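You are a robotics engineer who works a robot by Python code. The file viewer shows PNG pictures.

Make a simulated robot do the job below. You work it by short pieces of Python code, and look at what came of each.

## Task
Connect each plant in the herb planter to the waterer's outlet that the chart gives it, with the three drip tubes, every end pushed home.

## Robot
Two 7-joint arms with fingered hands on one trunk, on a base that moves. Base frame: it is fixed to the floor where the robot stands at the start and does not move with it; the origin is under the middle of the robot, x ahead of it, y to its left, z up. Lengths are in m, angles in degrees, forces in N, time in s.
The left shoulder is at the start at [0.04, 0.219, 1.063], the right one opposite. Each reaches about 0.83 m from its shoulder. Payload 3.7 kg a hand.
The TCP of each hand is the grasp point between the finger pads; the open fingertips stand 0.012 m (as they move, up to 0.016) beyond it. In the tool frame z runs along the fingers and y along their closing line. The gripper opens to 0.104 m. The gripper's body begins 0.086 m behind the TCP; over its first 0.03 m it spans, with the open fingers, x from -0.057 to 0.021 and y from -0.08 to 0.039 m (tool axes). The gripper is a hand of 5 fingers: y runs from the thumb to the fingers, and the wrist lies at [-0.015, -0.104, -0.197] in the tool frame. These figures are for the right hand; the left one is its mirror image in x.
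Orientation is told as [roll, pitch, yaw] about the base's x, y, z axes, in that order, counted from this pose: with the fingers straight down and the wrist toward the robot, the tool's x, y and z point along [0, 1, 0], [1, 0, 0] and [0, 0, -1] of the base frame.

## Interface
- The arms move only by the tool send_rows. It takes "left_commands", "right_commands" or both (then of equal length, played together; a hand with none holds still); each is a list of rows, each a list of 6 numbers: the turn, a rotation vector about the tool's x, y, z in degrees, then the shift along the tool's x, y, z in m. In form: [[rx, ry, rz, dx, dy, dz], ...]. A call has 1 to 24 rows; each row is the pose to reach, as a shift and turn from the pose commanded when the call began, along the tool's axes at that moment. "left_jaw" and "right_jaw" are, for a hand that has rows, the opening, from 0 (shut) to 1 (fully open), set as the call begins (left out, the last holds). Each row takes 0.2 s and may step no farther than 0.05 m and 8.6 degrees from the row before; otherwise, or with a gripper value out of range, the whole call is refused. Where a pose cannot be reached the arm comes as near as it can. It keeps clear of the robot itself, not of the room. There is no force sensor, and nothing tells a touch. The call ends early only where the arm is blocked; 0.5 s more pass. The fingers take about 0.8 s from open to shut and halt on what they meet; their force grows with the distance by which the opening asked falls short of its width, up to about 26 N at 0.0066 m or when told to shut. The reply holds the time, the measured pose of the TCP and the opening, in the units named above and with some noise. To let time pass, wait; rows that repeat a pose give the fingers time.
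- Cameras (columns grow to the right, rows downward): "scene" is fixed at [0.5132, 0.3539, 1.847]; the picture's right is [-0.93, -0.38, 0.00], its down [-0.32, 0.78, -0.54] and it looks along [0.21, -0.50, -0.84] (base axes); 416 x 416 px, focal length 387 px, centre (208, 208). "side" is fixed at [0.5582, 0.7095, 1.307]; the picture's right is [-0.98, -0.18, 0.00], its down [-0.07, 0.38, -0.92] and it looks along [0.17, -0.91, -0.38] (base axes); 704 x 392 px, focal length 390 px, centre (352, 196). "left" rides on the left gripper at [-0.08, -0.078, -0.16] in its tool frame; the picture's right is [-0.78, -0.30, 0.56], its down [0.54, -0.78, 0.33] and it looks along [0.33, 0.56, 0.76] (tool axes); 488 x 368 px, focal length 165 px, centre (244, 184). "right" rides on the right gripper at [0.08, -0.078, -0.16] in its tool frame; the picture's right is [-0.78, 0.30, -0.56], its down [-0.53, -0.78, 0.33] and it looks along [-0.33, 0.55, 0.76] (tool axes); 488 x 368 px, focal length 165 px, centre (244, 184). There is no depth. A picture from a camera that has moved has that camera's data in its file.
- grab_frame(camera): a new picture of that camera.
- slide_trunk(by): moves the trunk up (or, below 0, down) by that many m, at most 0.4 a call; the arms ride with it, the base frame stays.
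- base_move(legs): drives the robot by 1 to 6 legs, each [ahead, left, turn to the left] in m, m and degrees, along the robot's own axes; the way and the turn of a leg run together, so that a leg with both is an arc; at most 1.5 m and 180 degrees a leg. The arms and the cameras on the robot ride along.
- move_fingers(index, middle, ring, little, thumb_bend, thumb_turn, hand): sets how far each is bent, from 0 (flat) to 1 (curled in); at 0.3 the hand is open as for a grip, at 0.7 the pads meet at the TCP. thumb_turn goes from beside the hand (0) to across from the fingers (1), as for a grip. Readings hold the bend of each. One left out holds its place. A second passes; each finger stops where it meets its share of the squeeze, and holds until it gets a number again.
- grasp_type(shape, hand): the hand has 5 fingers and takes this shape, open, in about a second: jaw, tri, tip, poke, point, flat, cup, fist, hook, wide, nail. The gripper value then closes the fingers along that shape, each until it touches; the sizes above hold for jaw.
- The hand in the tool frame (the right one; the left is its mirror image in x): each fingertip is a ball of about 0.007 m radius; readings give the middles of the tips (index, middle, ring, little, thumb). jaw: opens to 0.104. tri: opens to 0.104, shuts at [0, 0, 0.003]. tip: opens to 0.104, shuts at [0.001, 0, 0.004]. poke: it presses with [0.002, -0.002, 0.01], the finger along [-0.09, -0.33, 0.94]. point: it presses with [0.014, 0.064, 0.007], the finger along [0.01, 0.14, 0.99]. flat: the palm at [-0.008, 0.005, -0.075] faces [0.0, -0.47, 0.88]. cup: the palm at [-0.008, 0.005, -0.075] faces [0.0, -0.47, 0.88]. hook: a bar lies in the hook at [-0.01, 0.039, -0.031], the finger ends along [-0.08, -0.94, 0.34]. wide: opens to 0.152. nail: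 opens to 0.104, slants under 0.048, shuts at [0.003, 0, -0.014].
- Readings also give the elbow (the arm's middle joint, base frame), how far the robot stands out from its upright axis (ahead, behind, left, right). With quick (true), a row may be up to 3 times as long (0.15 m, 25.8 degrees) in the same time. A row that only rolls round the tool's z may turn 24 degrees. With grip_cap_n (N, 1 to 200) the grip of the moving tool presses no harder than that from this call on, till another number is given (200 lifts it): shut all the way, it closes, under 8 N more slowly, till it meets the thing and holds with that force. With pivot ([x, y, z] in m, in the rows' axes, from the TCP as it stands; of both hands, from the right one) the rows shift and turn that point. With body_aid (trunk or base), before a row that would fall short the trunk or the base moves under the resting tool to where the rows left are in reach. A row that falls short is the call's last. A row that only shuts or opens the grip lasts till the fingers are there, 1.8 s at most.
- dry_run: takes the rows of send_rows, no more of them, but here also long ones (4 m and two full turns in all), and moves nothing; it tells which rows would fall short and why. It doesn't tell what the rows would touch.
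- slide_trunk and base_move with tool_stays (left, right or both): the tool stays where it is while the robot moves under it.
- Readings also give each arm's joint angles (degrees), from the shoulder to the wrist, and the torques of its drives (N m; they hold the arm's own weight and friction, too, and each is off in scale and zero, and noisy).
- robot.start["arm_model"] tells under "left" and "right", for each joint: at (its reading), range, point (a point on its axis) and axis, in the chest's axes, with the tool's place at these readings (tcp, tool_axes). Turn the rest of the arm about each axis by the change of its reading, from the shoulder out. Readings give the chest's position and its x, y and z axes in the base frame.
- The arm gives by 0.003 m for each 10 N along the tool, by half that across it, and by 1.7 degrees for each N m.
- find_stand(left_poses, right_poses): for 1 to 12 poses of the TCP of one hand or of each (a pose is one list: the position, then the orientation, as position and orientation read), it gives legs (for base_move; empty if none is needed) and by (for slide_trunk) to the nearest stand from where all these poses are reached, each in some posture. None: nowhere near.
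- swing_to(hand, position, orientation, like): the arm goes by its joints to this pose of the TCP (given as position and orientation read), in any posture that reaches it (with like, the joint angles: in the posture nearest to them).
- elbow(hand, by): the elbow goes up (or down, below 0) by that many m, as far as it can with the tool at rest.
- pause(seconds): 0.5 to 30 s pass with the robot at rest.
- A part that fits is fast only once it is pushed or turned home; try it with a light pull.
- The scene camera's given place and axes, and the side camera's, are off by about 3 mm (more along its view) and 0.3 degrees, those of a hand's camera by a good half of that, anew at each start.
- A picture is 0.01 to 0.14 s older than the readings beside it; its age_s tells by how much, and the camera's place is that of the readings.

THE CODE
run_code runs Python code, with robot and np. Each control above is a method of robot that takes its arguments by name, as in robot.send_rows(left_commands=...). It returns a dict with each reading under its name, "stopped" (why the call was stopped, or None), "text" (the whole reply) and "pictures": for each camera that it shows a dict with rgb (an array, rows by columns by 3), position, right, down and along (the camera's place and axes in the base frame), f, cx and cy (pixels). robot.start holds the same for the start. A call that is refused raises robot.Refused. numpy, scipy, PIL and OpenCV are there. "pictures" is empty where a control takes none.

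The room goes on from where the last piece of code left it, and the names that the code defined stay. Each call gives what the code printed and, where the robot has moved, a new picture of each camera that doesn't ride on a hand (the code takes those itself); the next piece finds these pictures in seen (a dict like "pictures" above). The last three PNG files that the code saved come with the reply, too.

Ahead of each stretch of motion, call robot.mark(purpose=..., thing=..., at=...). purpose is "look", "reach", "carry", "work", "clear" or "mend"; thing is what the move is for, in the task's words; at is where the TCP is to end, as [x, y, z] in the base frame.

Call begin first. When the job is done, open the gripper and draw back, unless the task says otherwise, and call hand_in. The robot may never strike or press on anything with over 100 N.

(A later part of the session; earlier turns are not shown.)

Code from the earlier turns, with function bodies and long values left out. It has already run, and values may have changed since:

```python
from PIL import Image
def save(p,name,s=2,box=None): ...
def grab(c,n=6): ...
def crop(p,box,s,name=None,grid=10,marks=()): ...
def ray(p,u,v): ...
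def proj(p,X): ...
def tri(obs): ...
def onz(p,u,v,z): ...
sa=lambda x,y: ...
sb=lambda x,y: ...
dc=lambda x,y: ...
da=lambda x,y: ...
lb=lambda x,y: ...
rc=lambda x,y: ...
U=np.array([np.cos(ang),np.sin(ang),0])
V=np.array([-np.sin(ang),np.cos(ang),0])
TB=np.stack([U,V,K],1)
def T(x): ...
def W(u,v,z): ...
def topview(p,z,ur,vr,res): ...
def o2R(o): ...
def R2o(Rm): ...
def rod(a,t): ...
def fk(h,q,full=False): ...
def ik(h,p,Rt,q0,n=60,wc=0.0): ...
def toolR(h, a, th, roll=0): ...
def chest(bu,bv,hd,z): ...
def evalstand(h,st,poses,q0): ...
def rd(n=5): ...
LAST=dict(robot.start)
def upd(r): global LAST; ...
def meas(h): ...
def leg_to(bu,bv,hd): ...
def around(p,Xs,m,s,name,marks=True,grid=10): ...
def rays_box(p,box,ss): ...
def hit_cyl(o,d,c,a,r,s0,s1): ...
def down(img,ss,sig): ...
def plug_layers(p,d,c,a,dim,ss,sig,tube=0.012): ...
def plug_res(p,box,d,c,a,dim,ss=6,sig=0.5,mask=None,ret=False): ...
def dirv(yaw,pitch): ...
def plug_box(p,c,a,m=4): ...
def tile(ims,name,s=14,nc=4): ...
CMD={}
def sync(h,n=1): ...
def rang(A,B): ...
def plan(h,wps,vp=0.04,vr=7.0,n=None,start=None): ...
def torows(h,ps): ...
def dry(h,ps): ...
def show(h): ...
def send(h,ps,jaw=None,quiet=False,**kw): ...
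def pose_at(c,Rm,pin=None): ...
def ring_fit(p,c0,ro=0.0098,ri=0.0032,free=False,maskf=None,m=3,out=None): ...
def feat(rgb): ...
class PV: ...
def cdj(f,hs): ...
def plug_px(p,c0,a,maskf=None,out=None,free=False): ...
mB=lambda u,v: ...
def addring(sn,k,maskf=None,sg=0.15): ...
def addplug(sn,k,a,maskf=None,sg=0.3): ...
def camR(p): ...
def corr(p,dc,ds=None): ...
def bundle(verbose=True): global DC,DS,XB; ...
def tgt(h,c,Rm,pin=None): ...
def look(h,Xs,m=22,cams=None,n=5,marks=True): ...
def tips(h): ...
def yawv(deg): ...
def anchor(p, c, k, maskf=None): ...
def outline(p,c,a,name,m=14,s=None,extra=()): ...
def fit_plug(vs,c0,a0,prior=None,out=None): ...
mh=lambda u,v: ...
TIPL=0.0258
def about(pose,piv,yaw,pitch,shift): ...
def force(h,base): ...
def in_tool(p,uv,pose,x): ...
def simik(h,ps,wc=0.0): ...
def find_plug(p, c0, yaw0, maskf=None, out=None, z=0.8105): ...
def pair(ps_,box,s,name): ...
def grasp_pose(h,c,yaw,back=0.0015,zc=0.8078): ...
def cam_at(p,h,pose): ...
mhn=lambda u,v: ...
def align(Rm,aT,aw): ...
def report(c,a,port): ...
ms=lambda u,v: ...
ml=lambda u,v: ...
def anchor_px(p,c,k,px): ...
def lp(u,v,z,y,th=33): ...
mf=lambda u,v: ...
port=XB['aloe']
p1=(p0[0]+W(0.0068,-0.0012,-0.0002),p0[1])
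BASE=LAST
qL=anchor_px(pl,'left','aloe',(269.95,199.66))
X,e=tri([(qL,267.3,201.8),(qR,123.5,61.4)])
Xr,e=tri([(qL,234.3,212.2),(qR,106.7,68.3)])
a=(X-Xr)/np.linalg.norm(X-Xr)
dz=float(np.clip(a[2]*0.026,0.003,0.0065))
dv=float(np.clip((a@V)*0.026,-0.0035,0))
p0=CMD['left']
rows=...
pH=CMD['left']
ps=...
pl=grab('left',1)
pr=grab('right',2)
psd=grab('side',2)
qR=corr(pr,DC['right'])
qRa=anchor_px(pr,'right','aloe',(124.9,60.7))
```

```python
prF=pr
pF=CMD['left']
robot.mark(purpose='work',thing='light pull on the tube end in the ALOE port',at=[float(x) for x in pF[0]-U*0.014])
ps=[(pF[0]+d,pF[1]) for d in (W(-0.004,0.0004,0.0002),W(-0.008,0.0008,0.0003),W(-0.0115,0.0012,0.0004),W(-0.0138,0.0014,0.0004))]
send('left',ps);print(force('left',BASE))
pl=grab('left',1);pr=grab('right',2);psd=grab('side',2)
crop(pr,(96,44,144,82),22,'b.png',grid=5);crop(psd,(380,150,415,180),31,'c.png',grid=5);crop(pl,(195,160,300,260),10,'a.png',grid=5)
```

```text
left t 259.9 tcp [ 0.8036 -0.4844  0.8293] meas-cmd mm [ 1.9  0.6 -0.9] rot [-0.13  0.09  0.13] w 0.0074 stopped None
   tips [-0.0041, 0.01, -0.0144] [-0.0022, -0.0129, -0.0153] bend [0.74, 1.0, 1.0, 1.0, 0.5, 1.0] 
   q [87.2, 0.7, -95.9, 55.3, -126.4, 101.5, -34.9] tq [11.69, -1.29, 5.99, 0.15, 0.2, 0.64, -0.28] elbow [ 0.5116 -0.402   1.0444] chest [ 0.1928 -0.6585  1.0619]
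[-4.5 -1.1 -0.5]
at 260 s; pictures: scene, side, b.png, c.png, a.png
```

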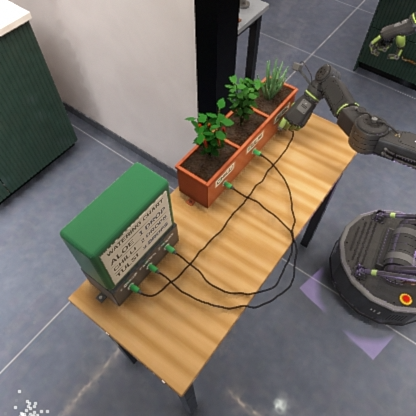

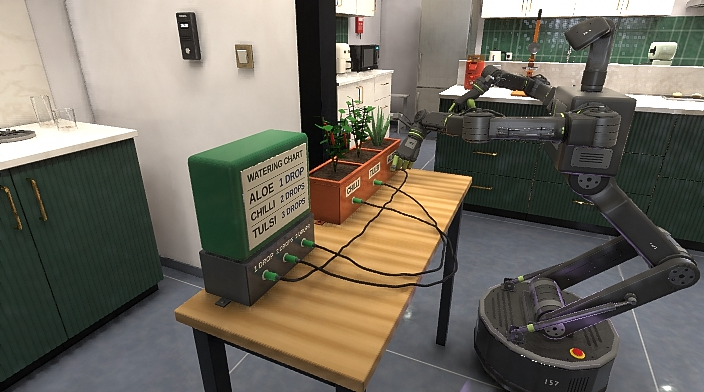

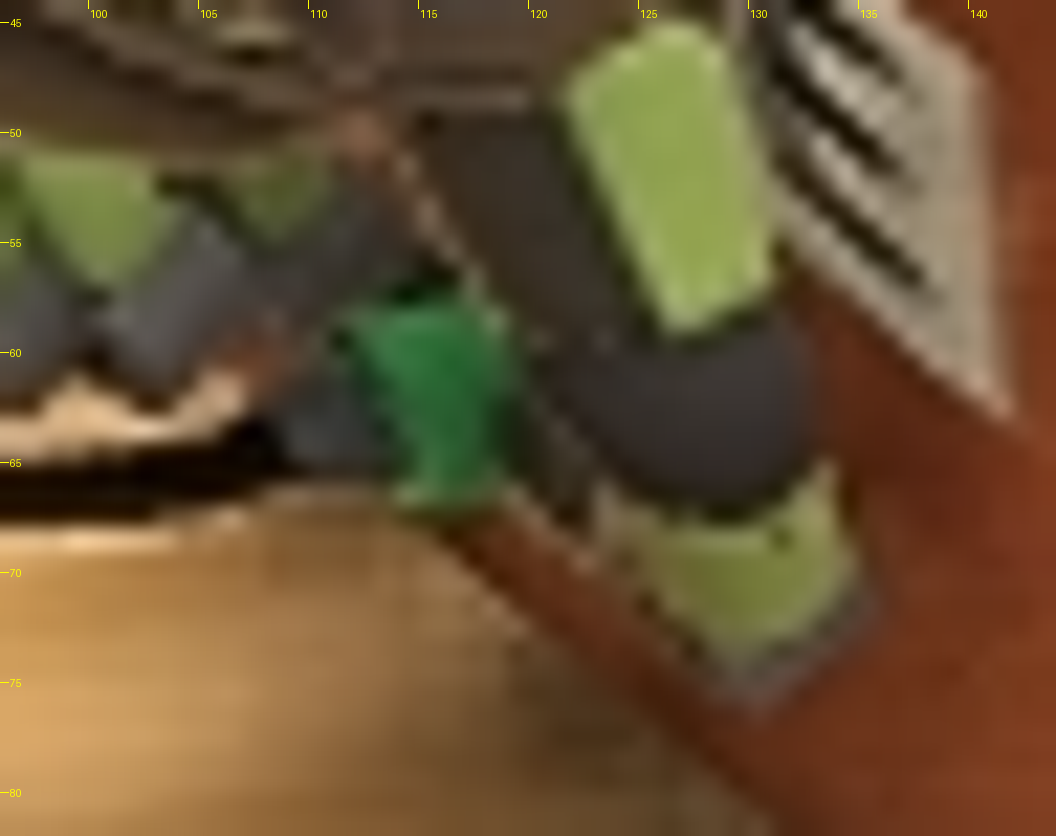

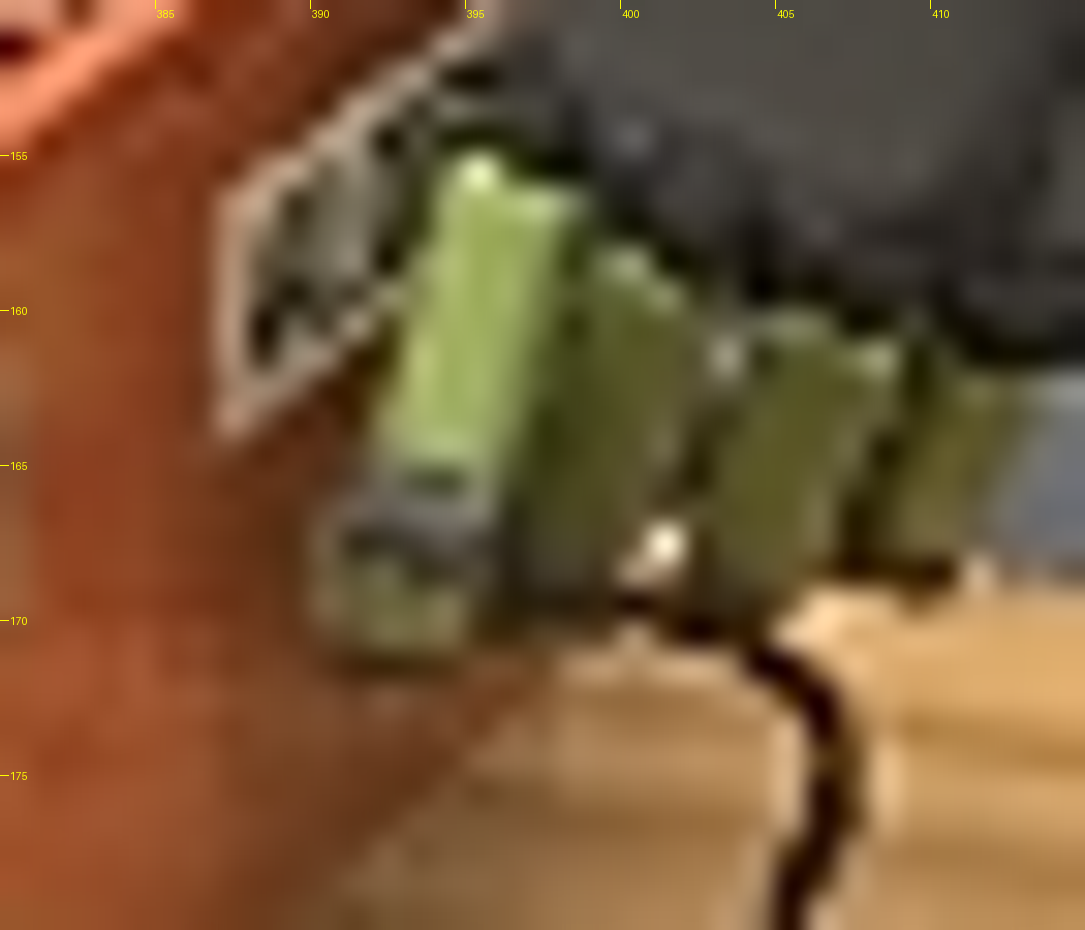

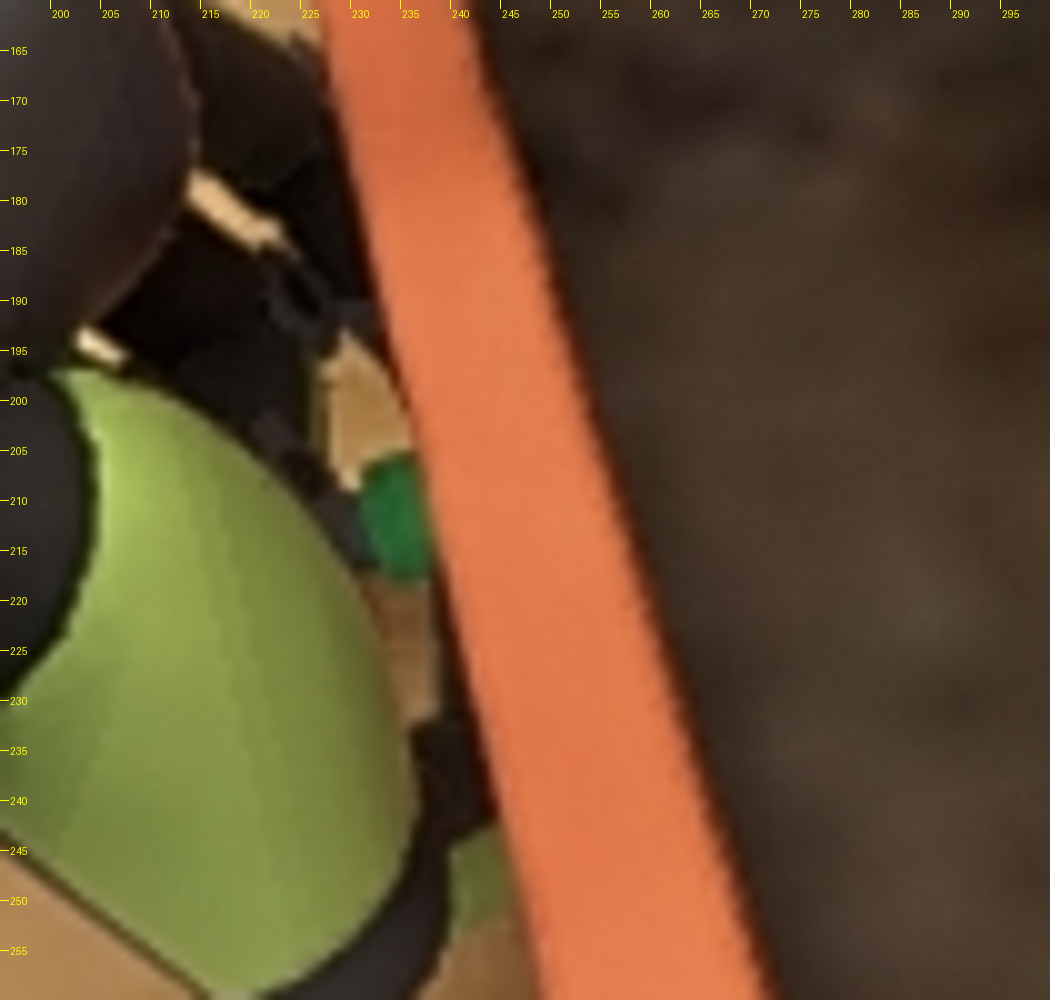

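```python
p0=CMD['left']
rel=[(p0[0]+U*0.002,p0[1])]*2
w1=(p0[0]+W(-0.014,0,0.032),p0[1])
w2=(p0[0]+W(-0.045,0,0.055),toolR('left',yawv(2),28))
psA=plan('left',[w1,w2],start=rel[-1])
robot.mark(purpose='clear',thing='tube end in the ALOE port',at=[float(x) for x in w2[0]])
send('left',rel,jaw=0.27,quiet=True);print(LAST['left_grip_width'])
if LAST['left_grip_width']>0.023:
    send('left',psA)
    P60=look('left',[port,port-U*0.04],m=18,cams=['left','right','side'],n=4,marks=False)
```

```text
0.0309
left t 262.1 tcp [ 0.7558 -0.4848  0.8854] meas-cmd mm [-0.9  0.2  0.2] rot [ 0.  -0.1 -0.2] w 0.0285 stopped None
   tips [-0.0005, 0.0213, -0.0136] [-0.0024, -0.0225, -0.0152] bend [0.71, 0.93, 0.95, 0.96, 0.5, 1.0] 
   q [94.4, 11.3, -98.6, 83.1, -123.8, 106.4, -20.0] tq [10.94, -0.12, 7.5, -0.92, -0.53, 0.35, -0.15] elbow [ 0.5007 -0.3426  1.0876] chest [ 0.1922 -0.6599  1.066 ]
a.png (238, 193, 312, 248) 14.864864864864865
b.png (88, 42, 142, 82) 20.37037037037037
c.png (373, 149, 419, 187) 23.91304347826087
at 262 s; pictures: scene, side, a.png, b.png, c.png
```

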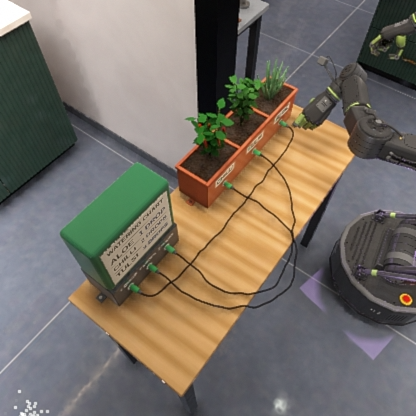

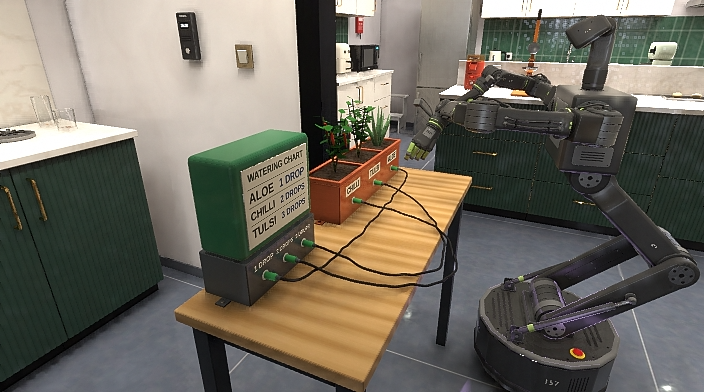

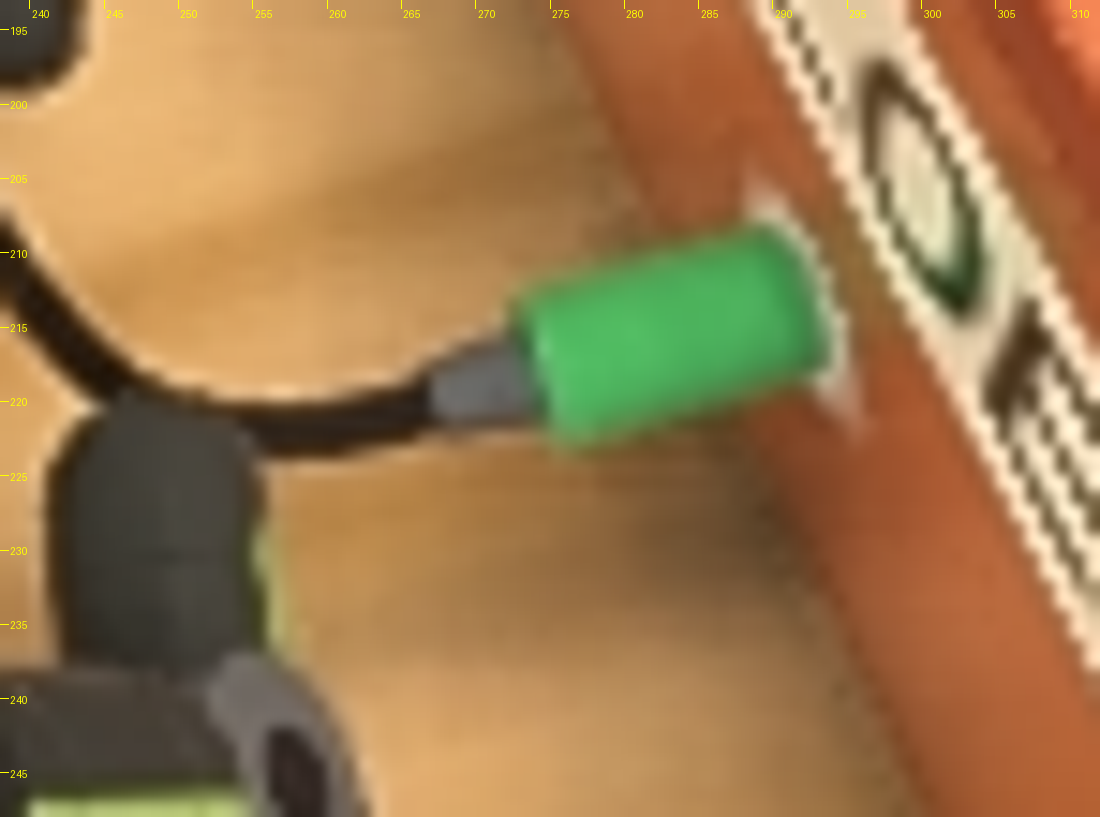

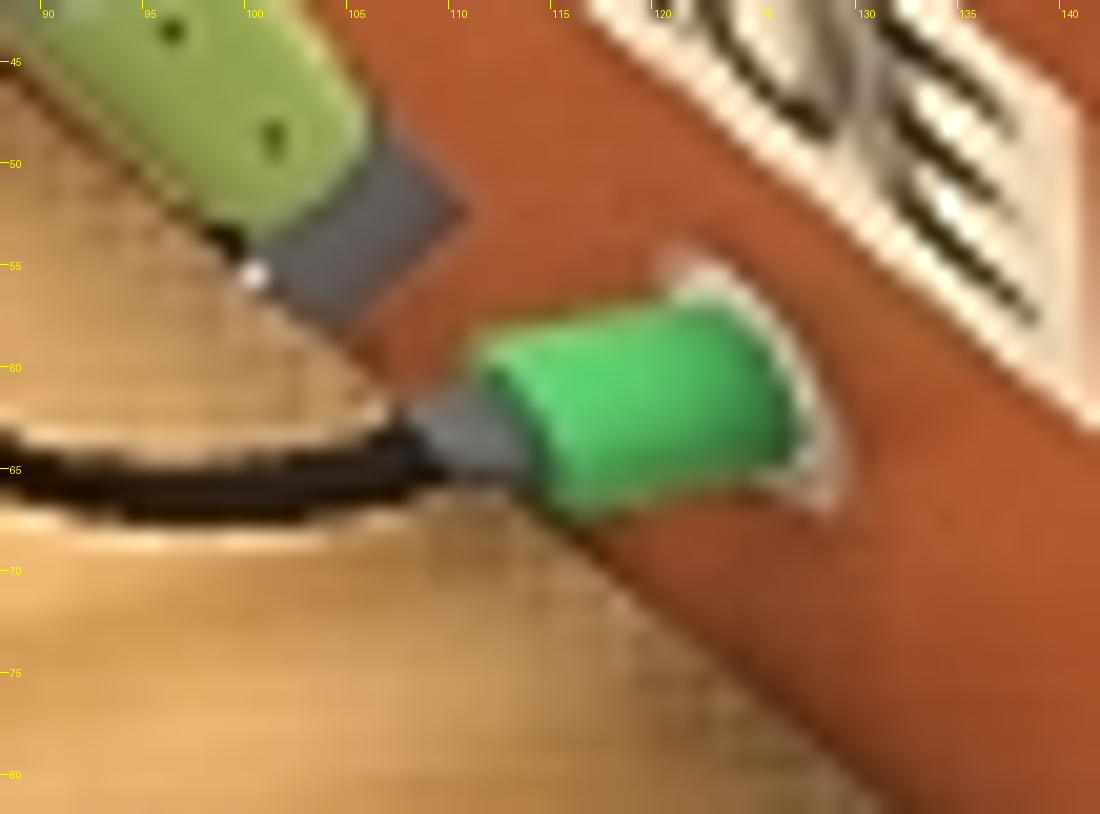

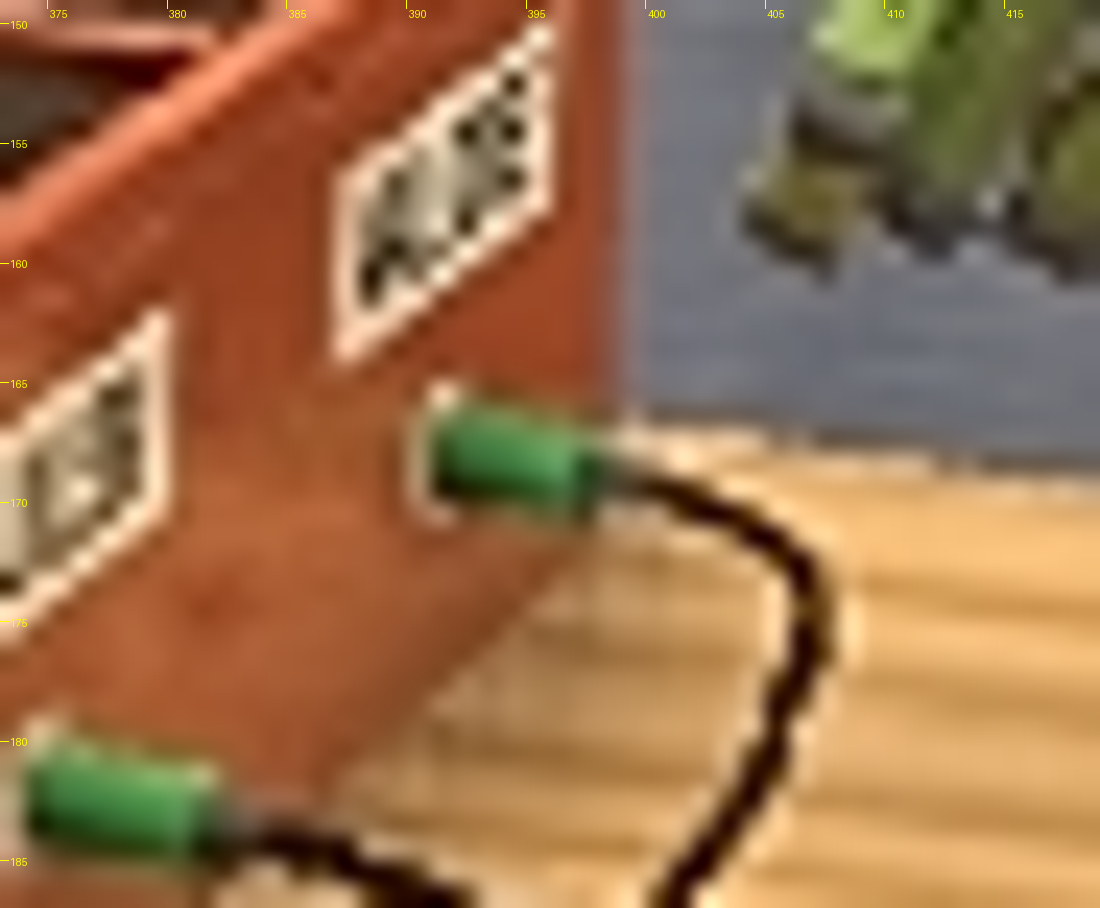

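```python
p0=CMD['left']
fin=(W(0.66,-0.47,0.97),toolR('left',yawv(-8),30))
ps=plan('left',[fin],vp=0.035)
r=dry('left',ps)
if 'every row is in reach' in r['text']:
    robot.mark(purpose='clear',thing='drip tubes',at=[float(x) for x in fin[0]])
    r=upd(robot.send_rows(left_commands=torows('left',ps),right_commands=[[0,0,0,0,0,0]]*len(ps),left_jaw=1.0,right_jaw=1.0));CMD['left']=ps[-1];show('left');print(LAST['right_grip_width'])
psd=grab('side',8);psc=grab('scene',8)
crop(psd,(235,215,345,300),10,'a.png',grid=10)
crop(psd,(185,95,475,305),3.8,'b.png',grid=0)
crop(psc,(95,55,320,325),4,'c.png',grid=0)
```

```text
6 rows; every row is in reach
left fingertips at the last pose, as now bent (base frame): [[0.52, -0.602, 0.983], [0.487, -0.614, 1.006], [0.469, -0.61, 1.005], [0.456, -0.606, 1.006], [0.503, -0.641, 0.984]]
left t 263.8 tcp [ 0.6586 -0.47    0.9699] meas-cmd mm [-1.4  0.  -0.1] rot [0.11 0.09 0.2 ] w 0.0919 stopped None
   tips [0.0001, 0.0583, 0.0022] [0.0006, -0.0601, 0.0004] bend [0.31, 0.93, 0.95, 0.96, 0.34, 0.97] 
   q [119.7, 22.9, -108.5, 114.1, -105.0, 101.0, -11.6] tq [9.22, 0.51, 6.91, -2.06, -0.52, 0.41, -0.16] elbow [ 0.4393 -0.289   1.209 ] chest [ 0.1922 -0.6601  1.0637]
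0.0922
at 272 s; pictures: scene, side, a.png, b.png, c.png
```

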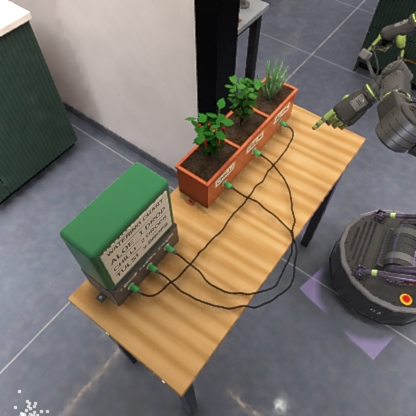

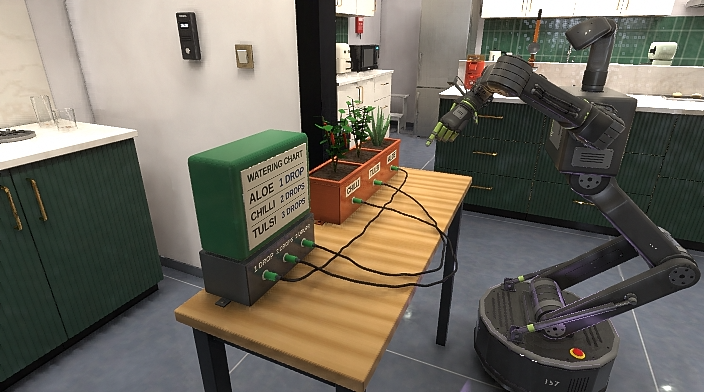

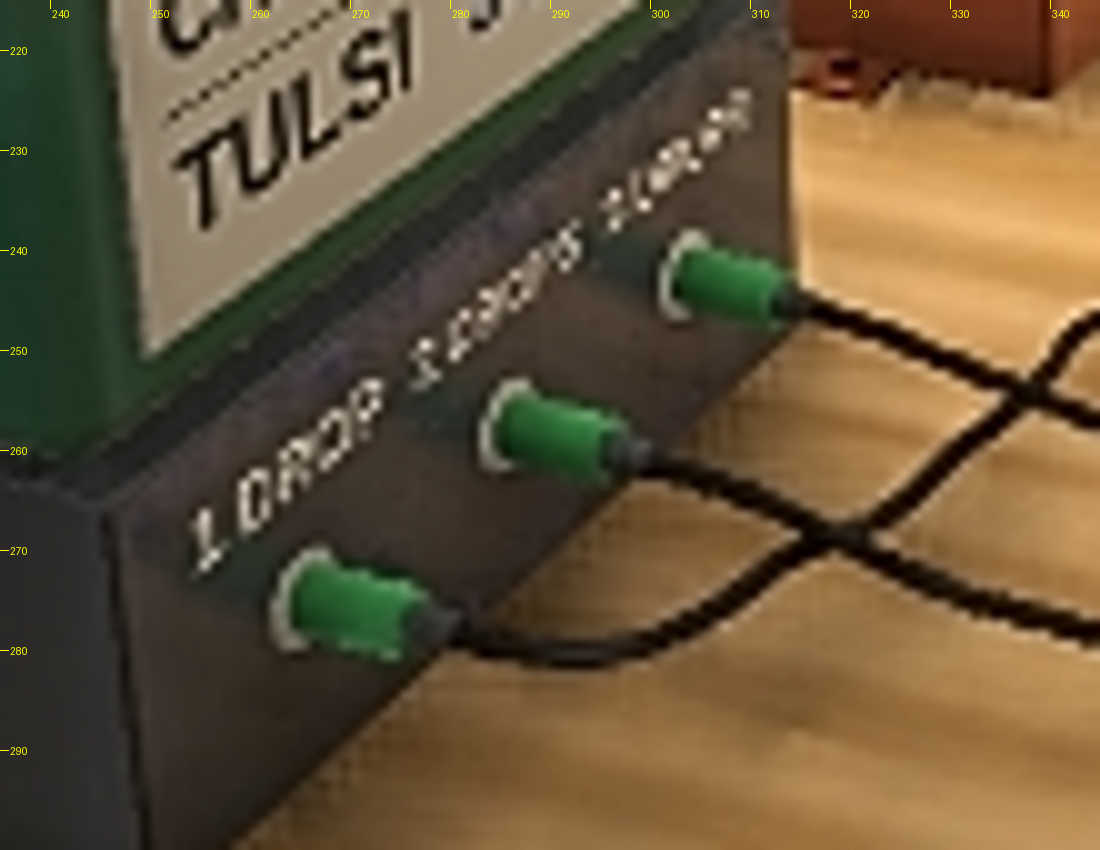

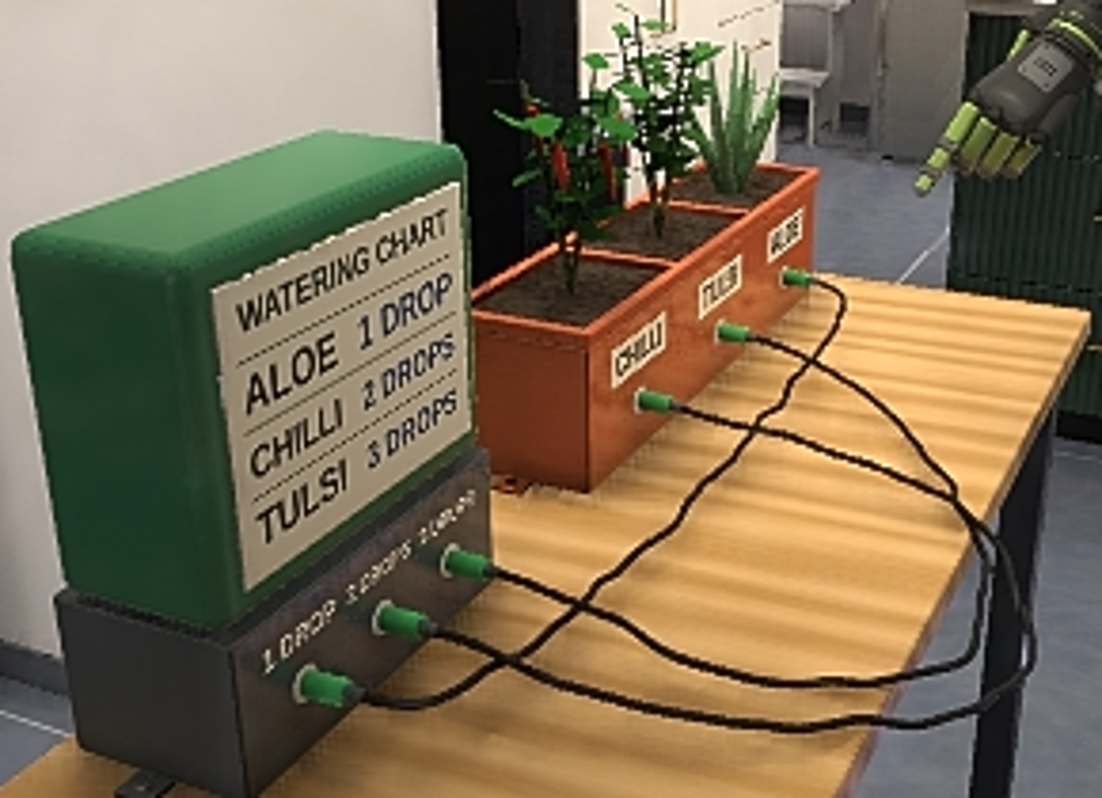

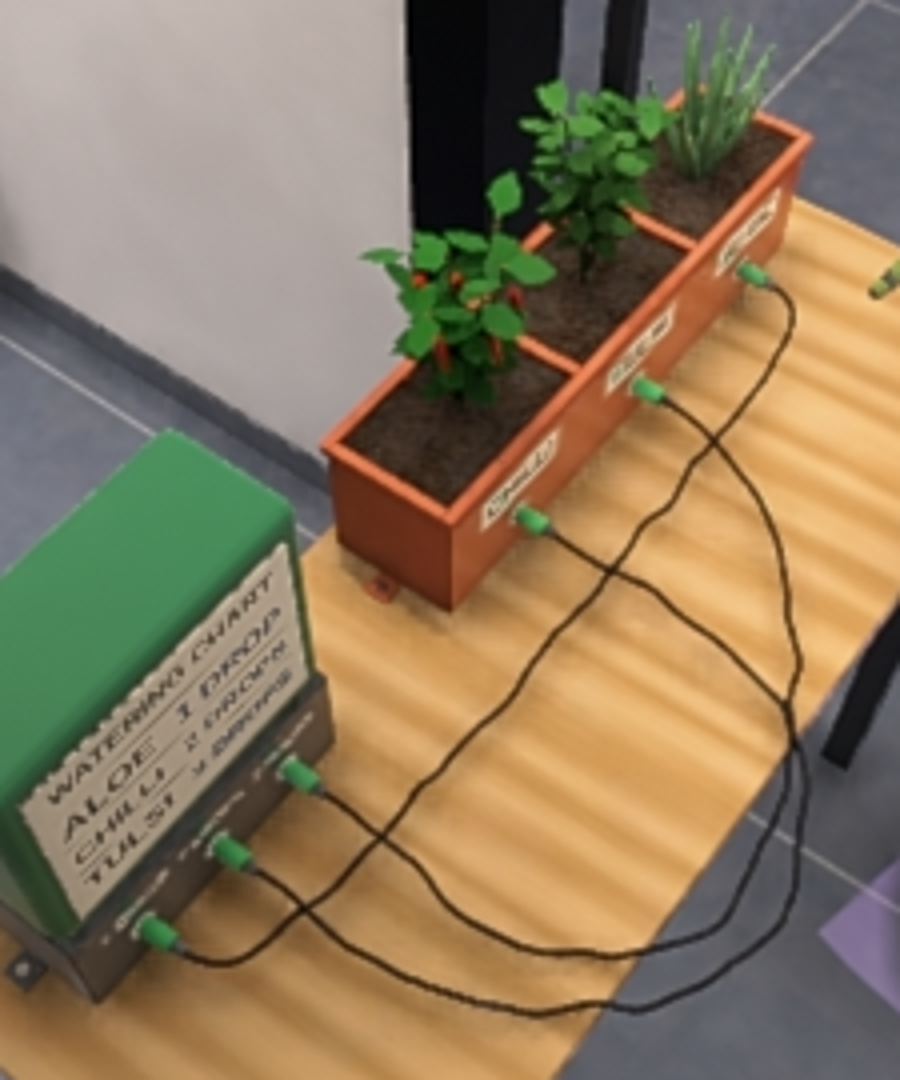

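```python
qS=corr(psd,DC['side']);ims=[]
for k in ['w1','w2','w3','chilli','tulsi','aloe']:
    outline(qS,XB[k]-U*0.013,U,'t.png',m=8,s=14);ims.append(Image.open('t.png').copy())
Wd=max(i.width for i in ims);H=max(i.height for i in ims)
M=Image.new('RGB',(Wd*3,H*2))
for n,i in enumerate(ims): M.paste(i,((n%3)*Wd,(n//3)*H))
M.save('a.png')
pl=grab('left',4);Image.fromarray(pl['rgb']).resize((1220,920),Image.BICUBIC).save('b.png')
```

```text
at 276 s; pictures: t.png, a.png, b.png
```

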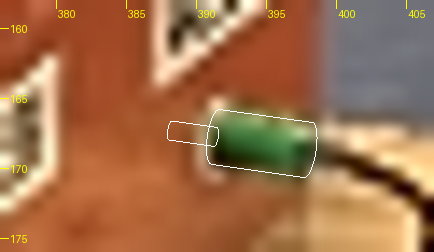

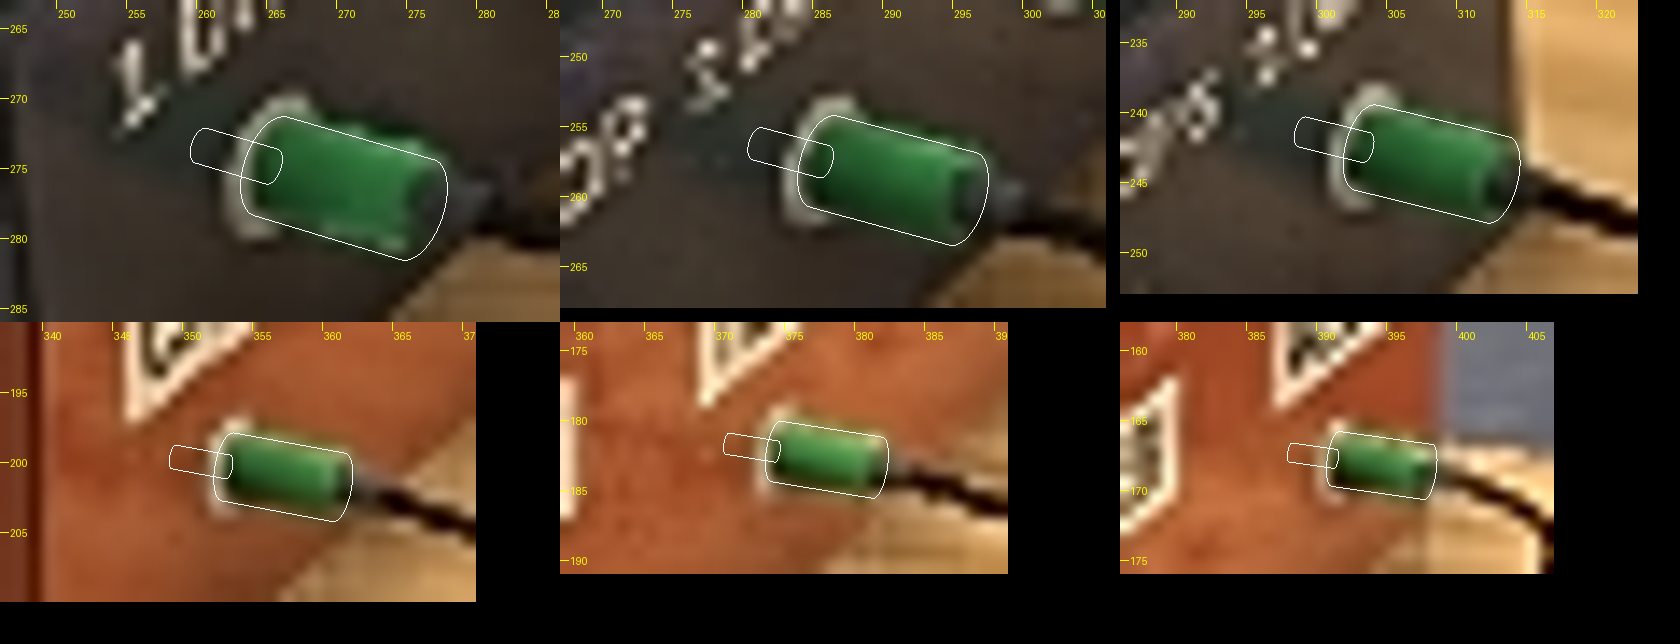

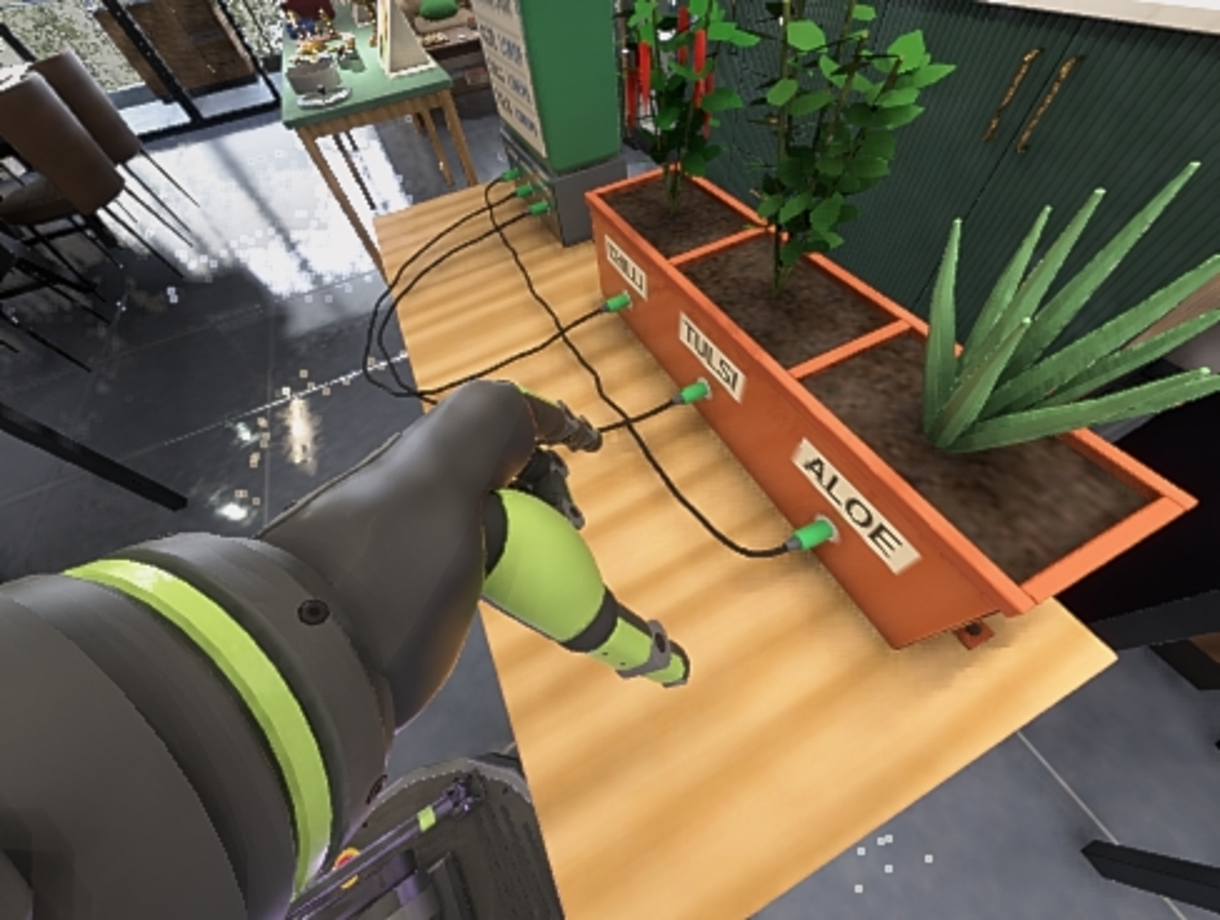

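Request:
hand_in()

```text
Handed in.
```

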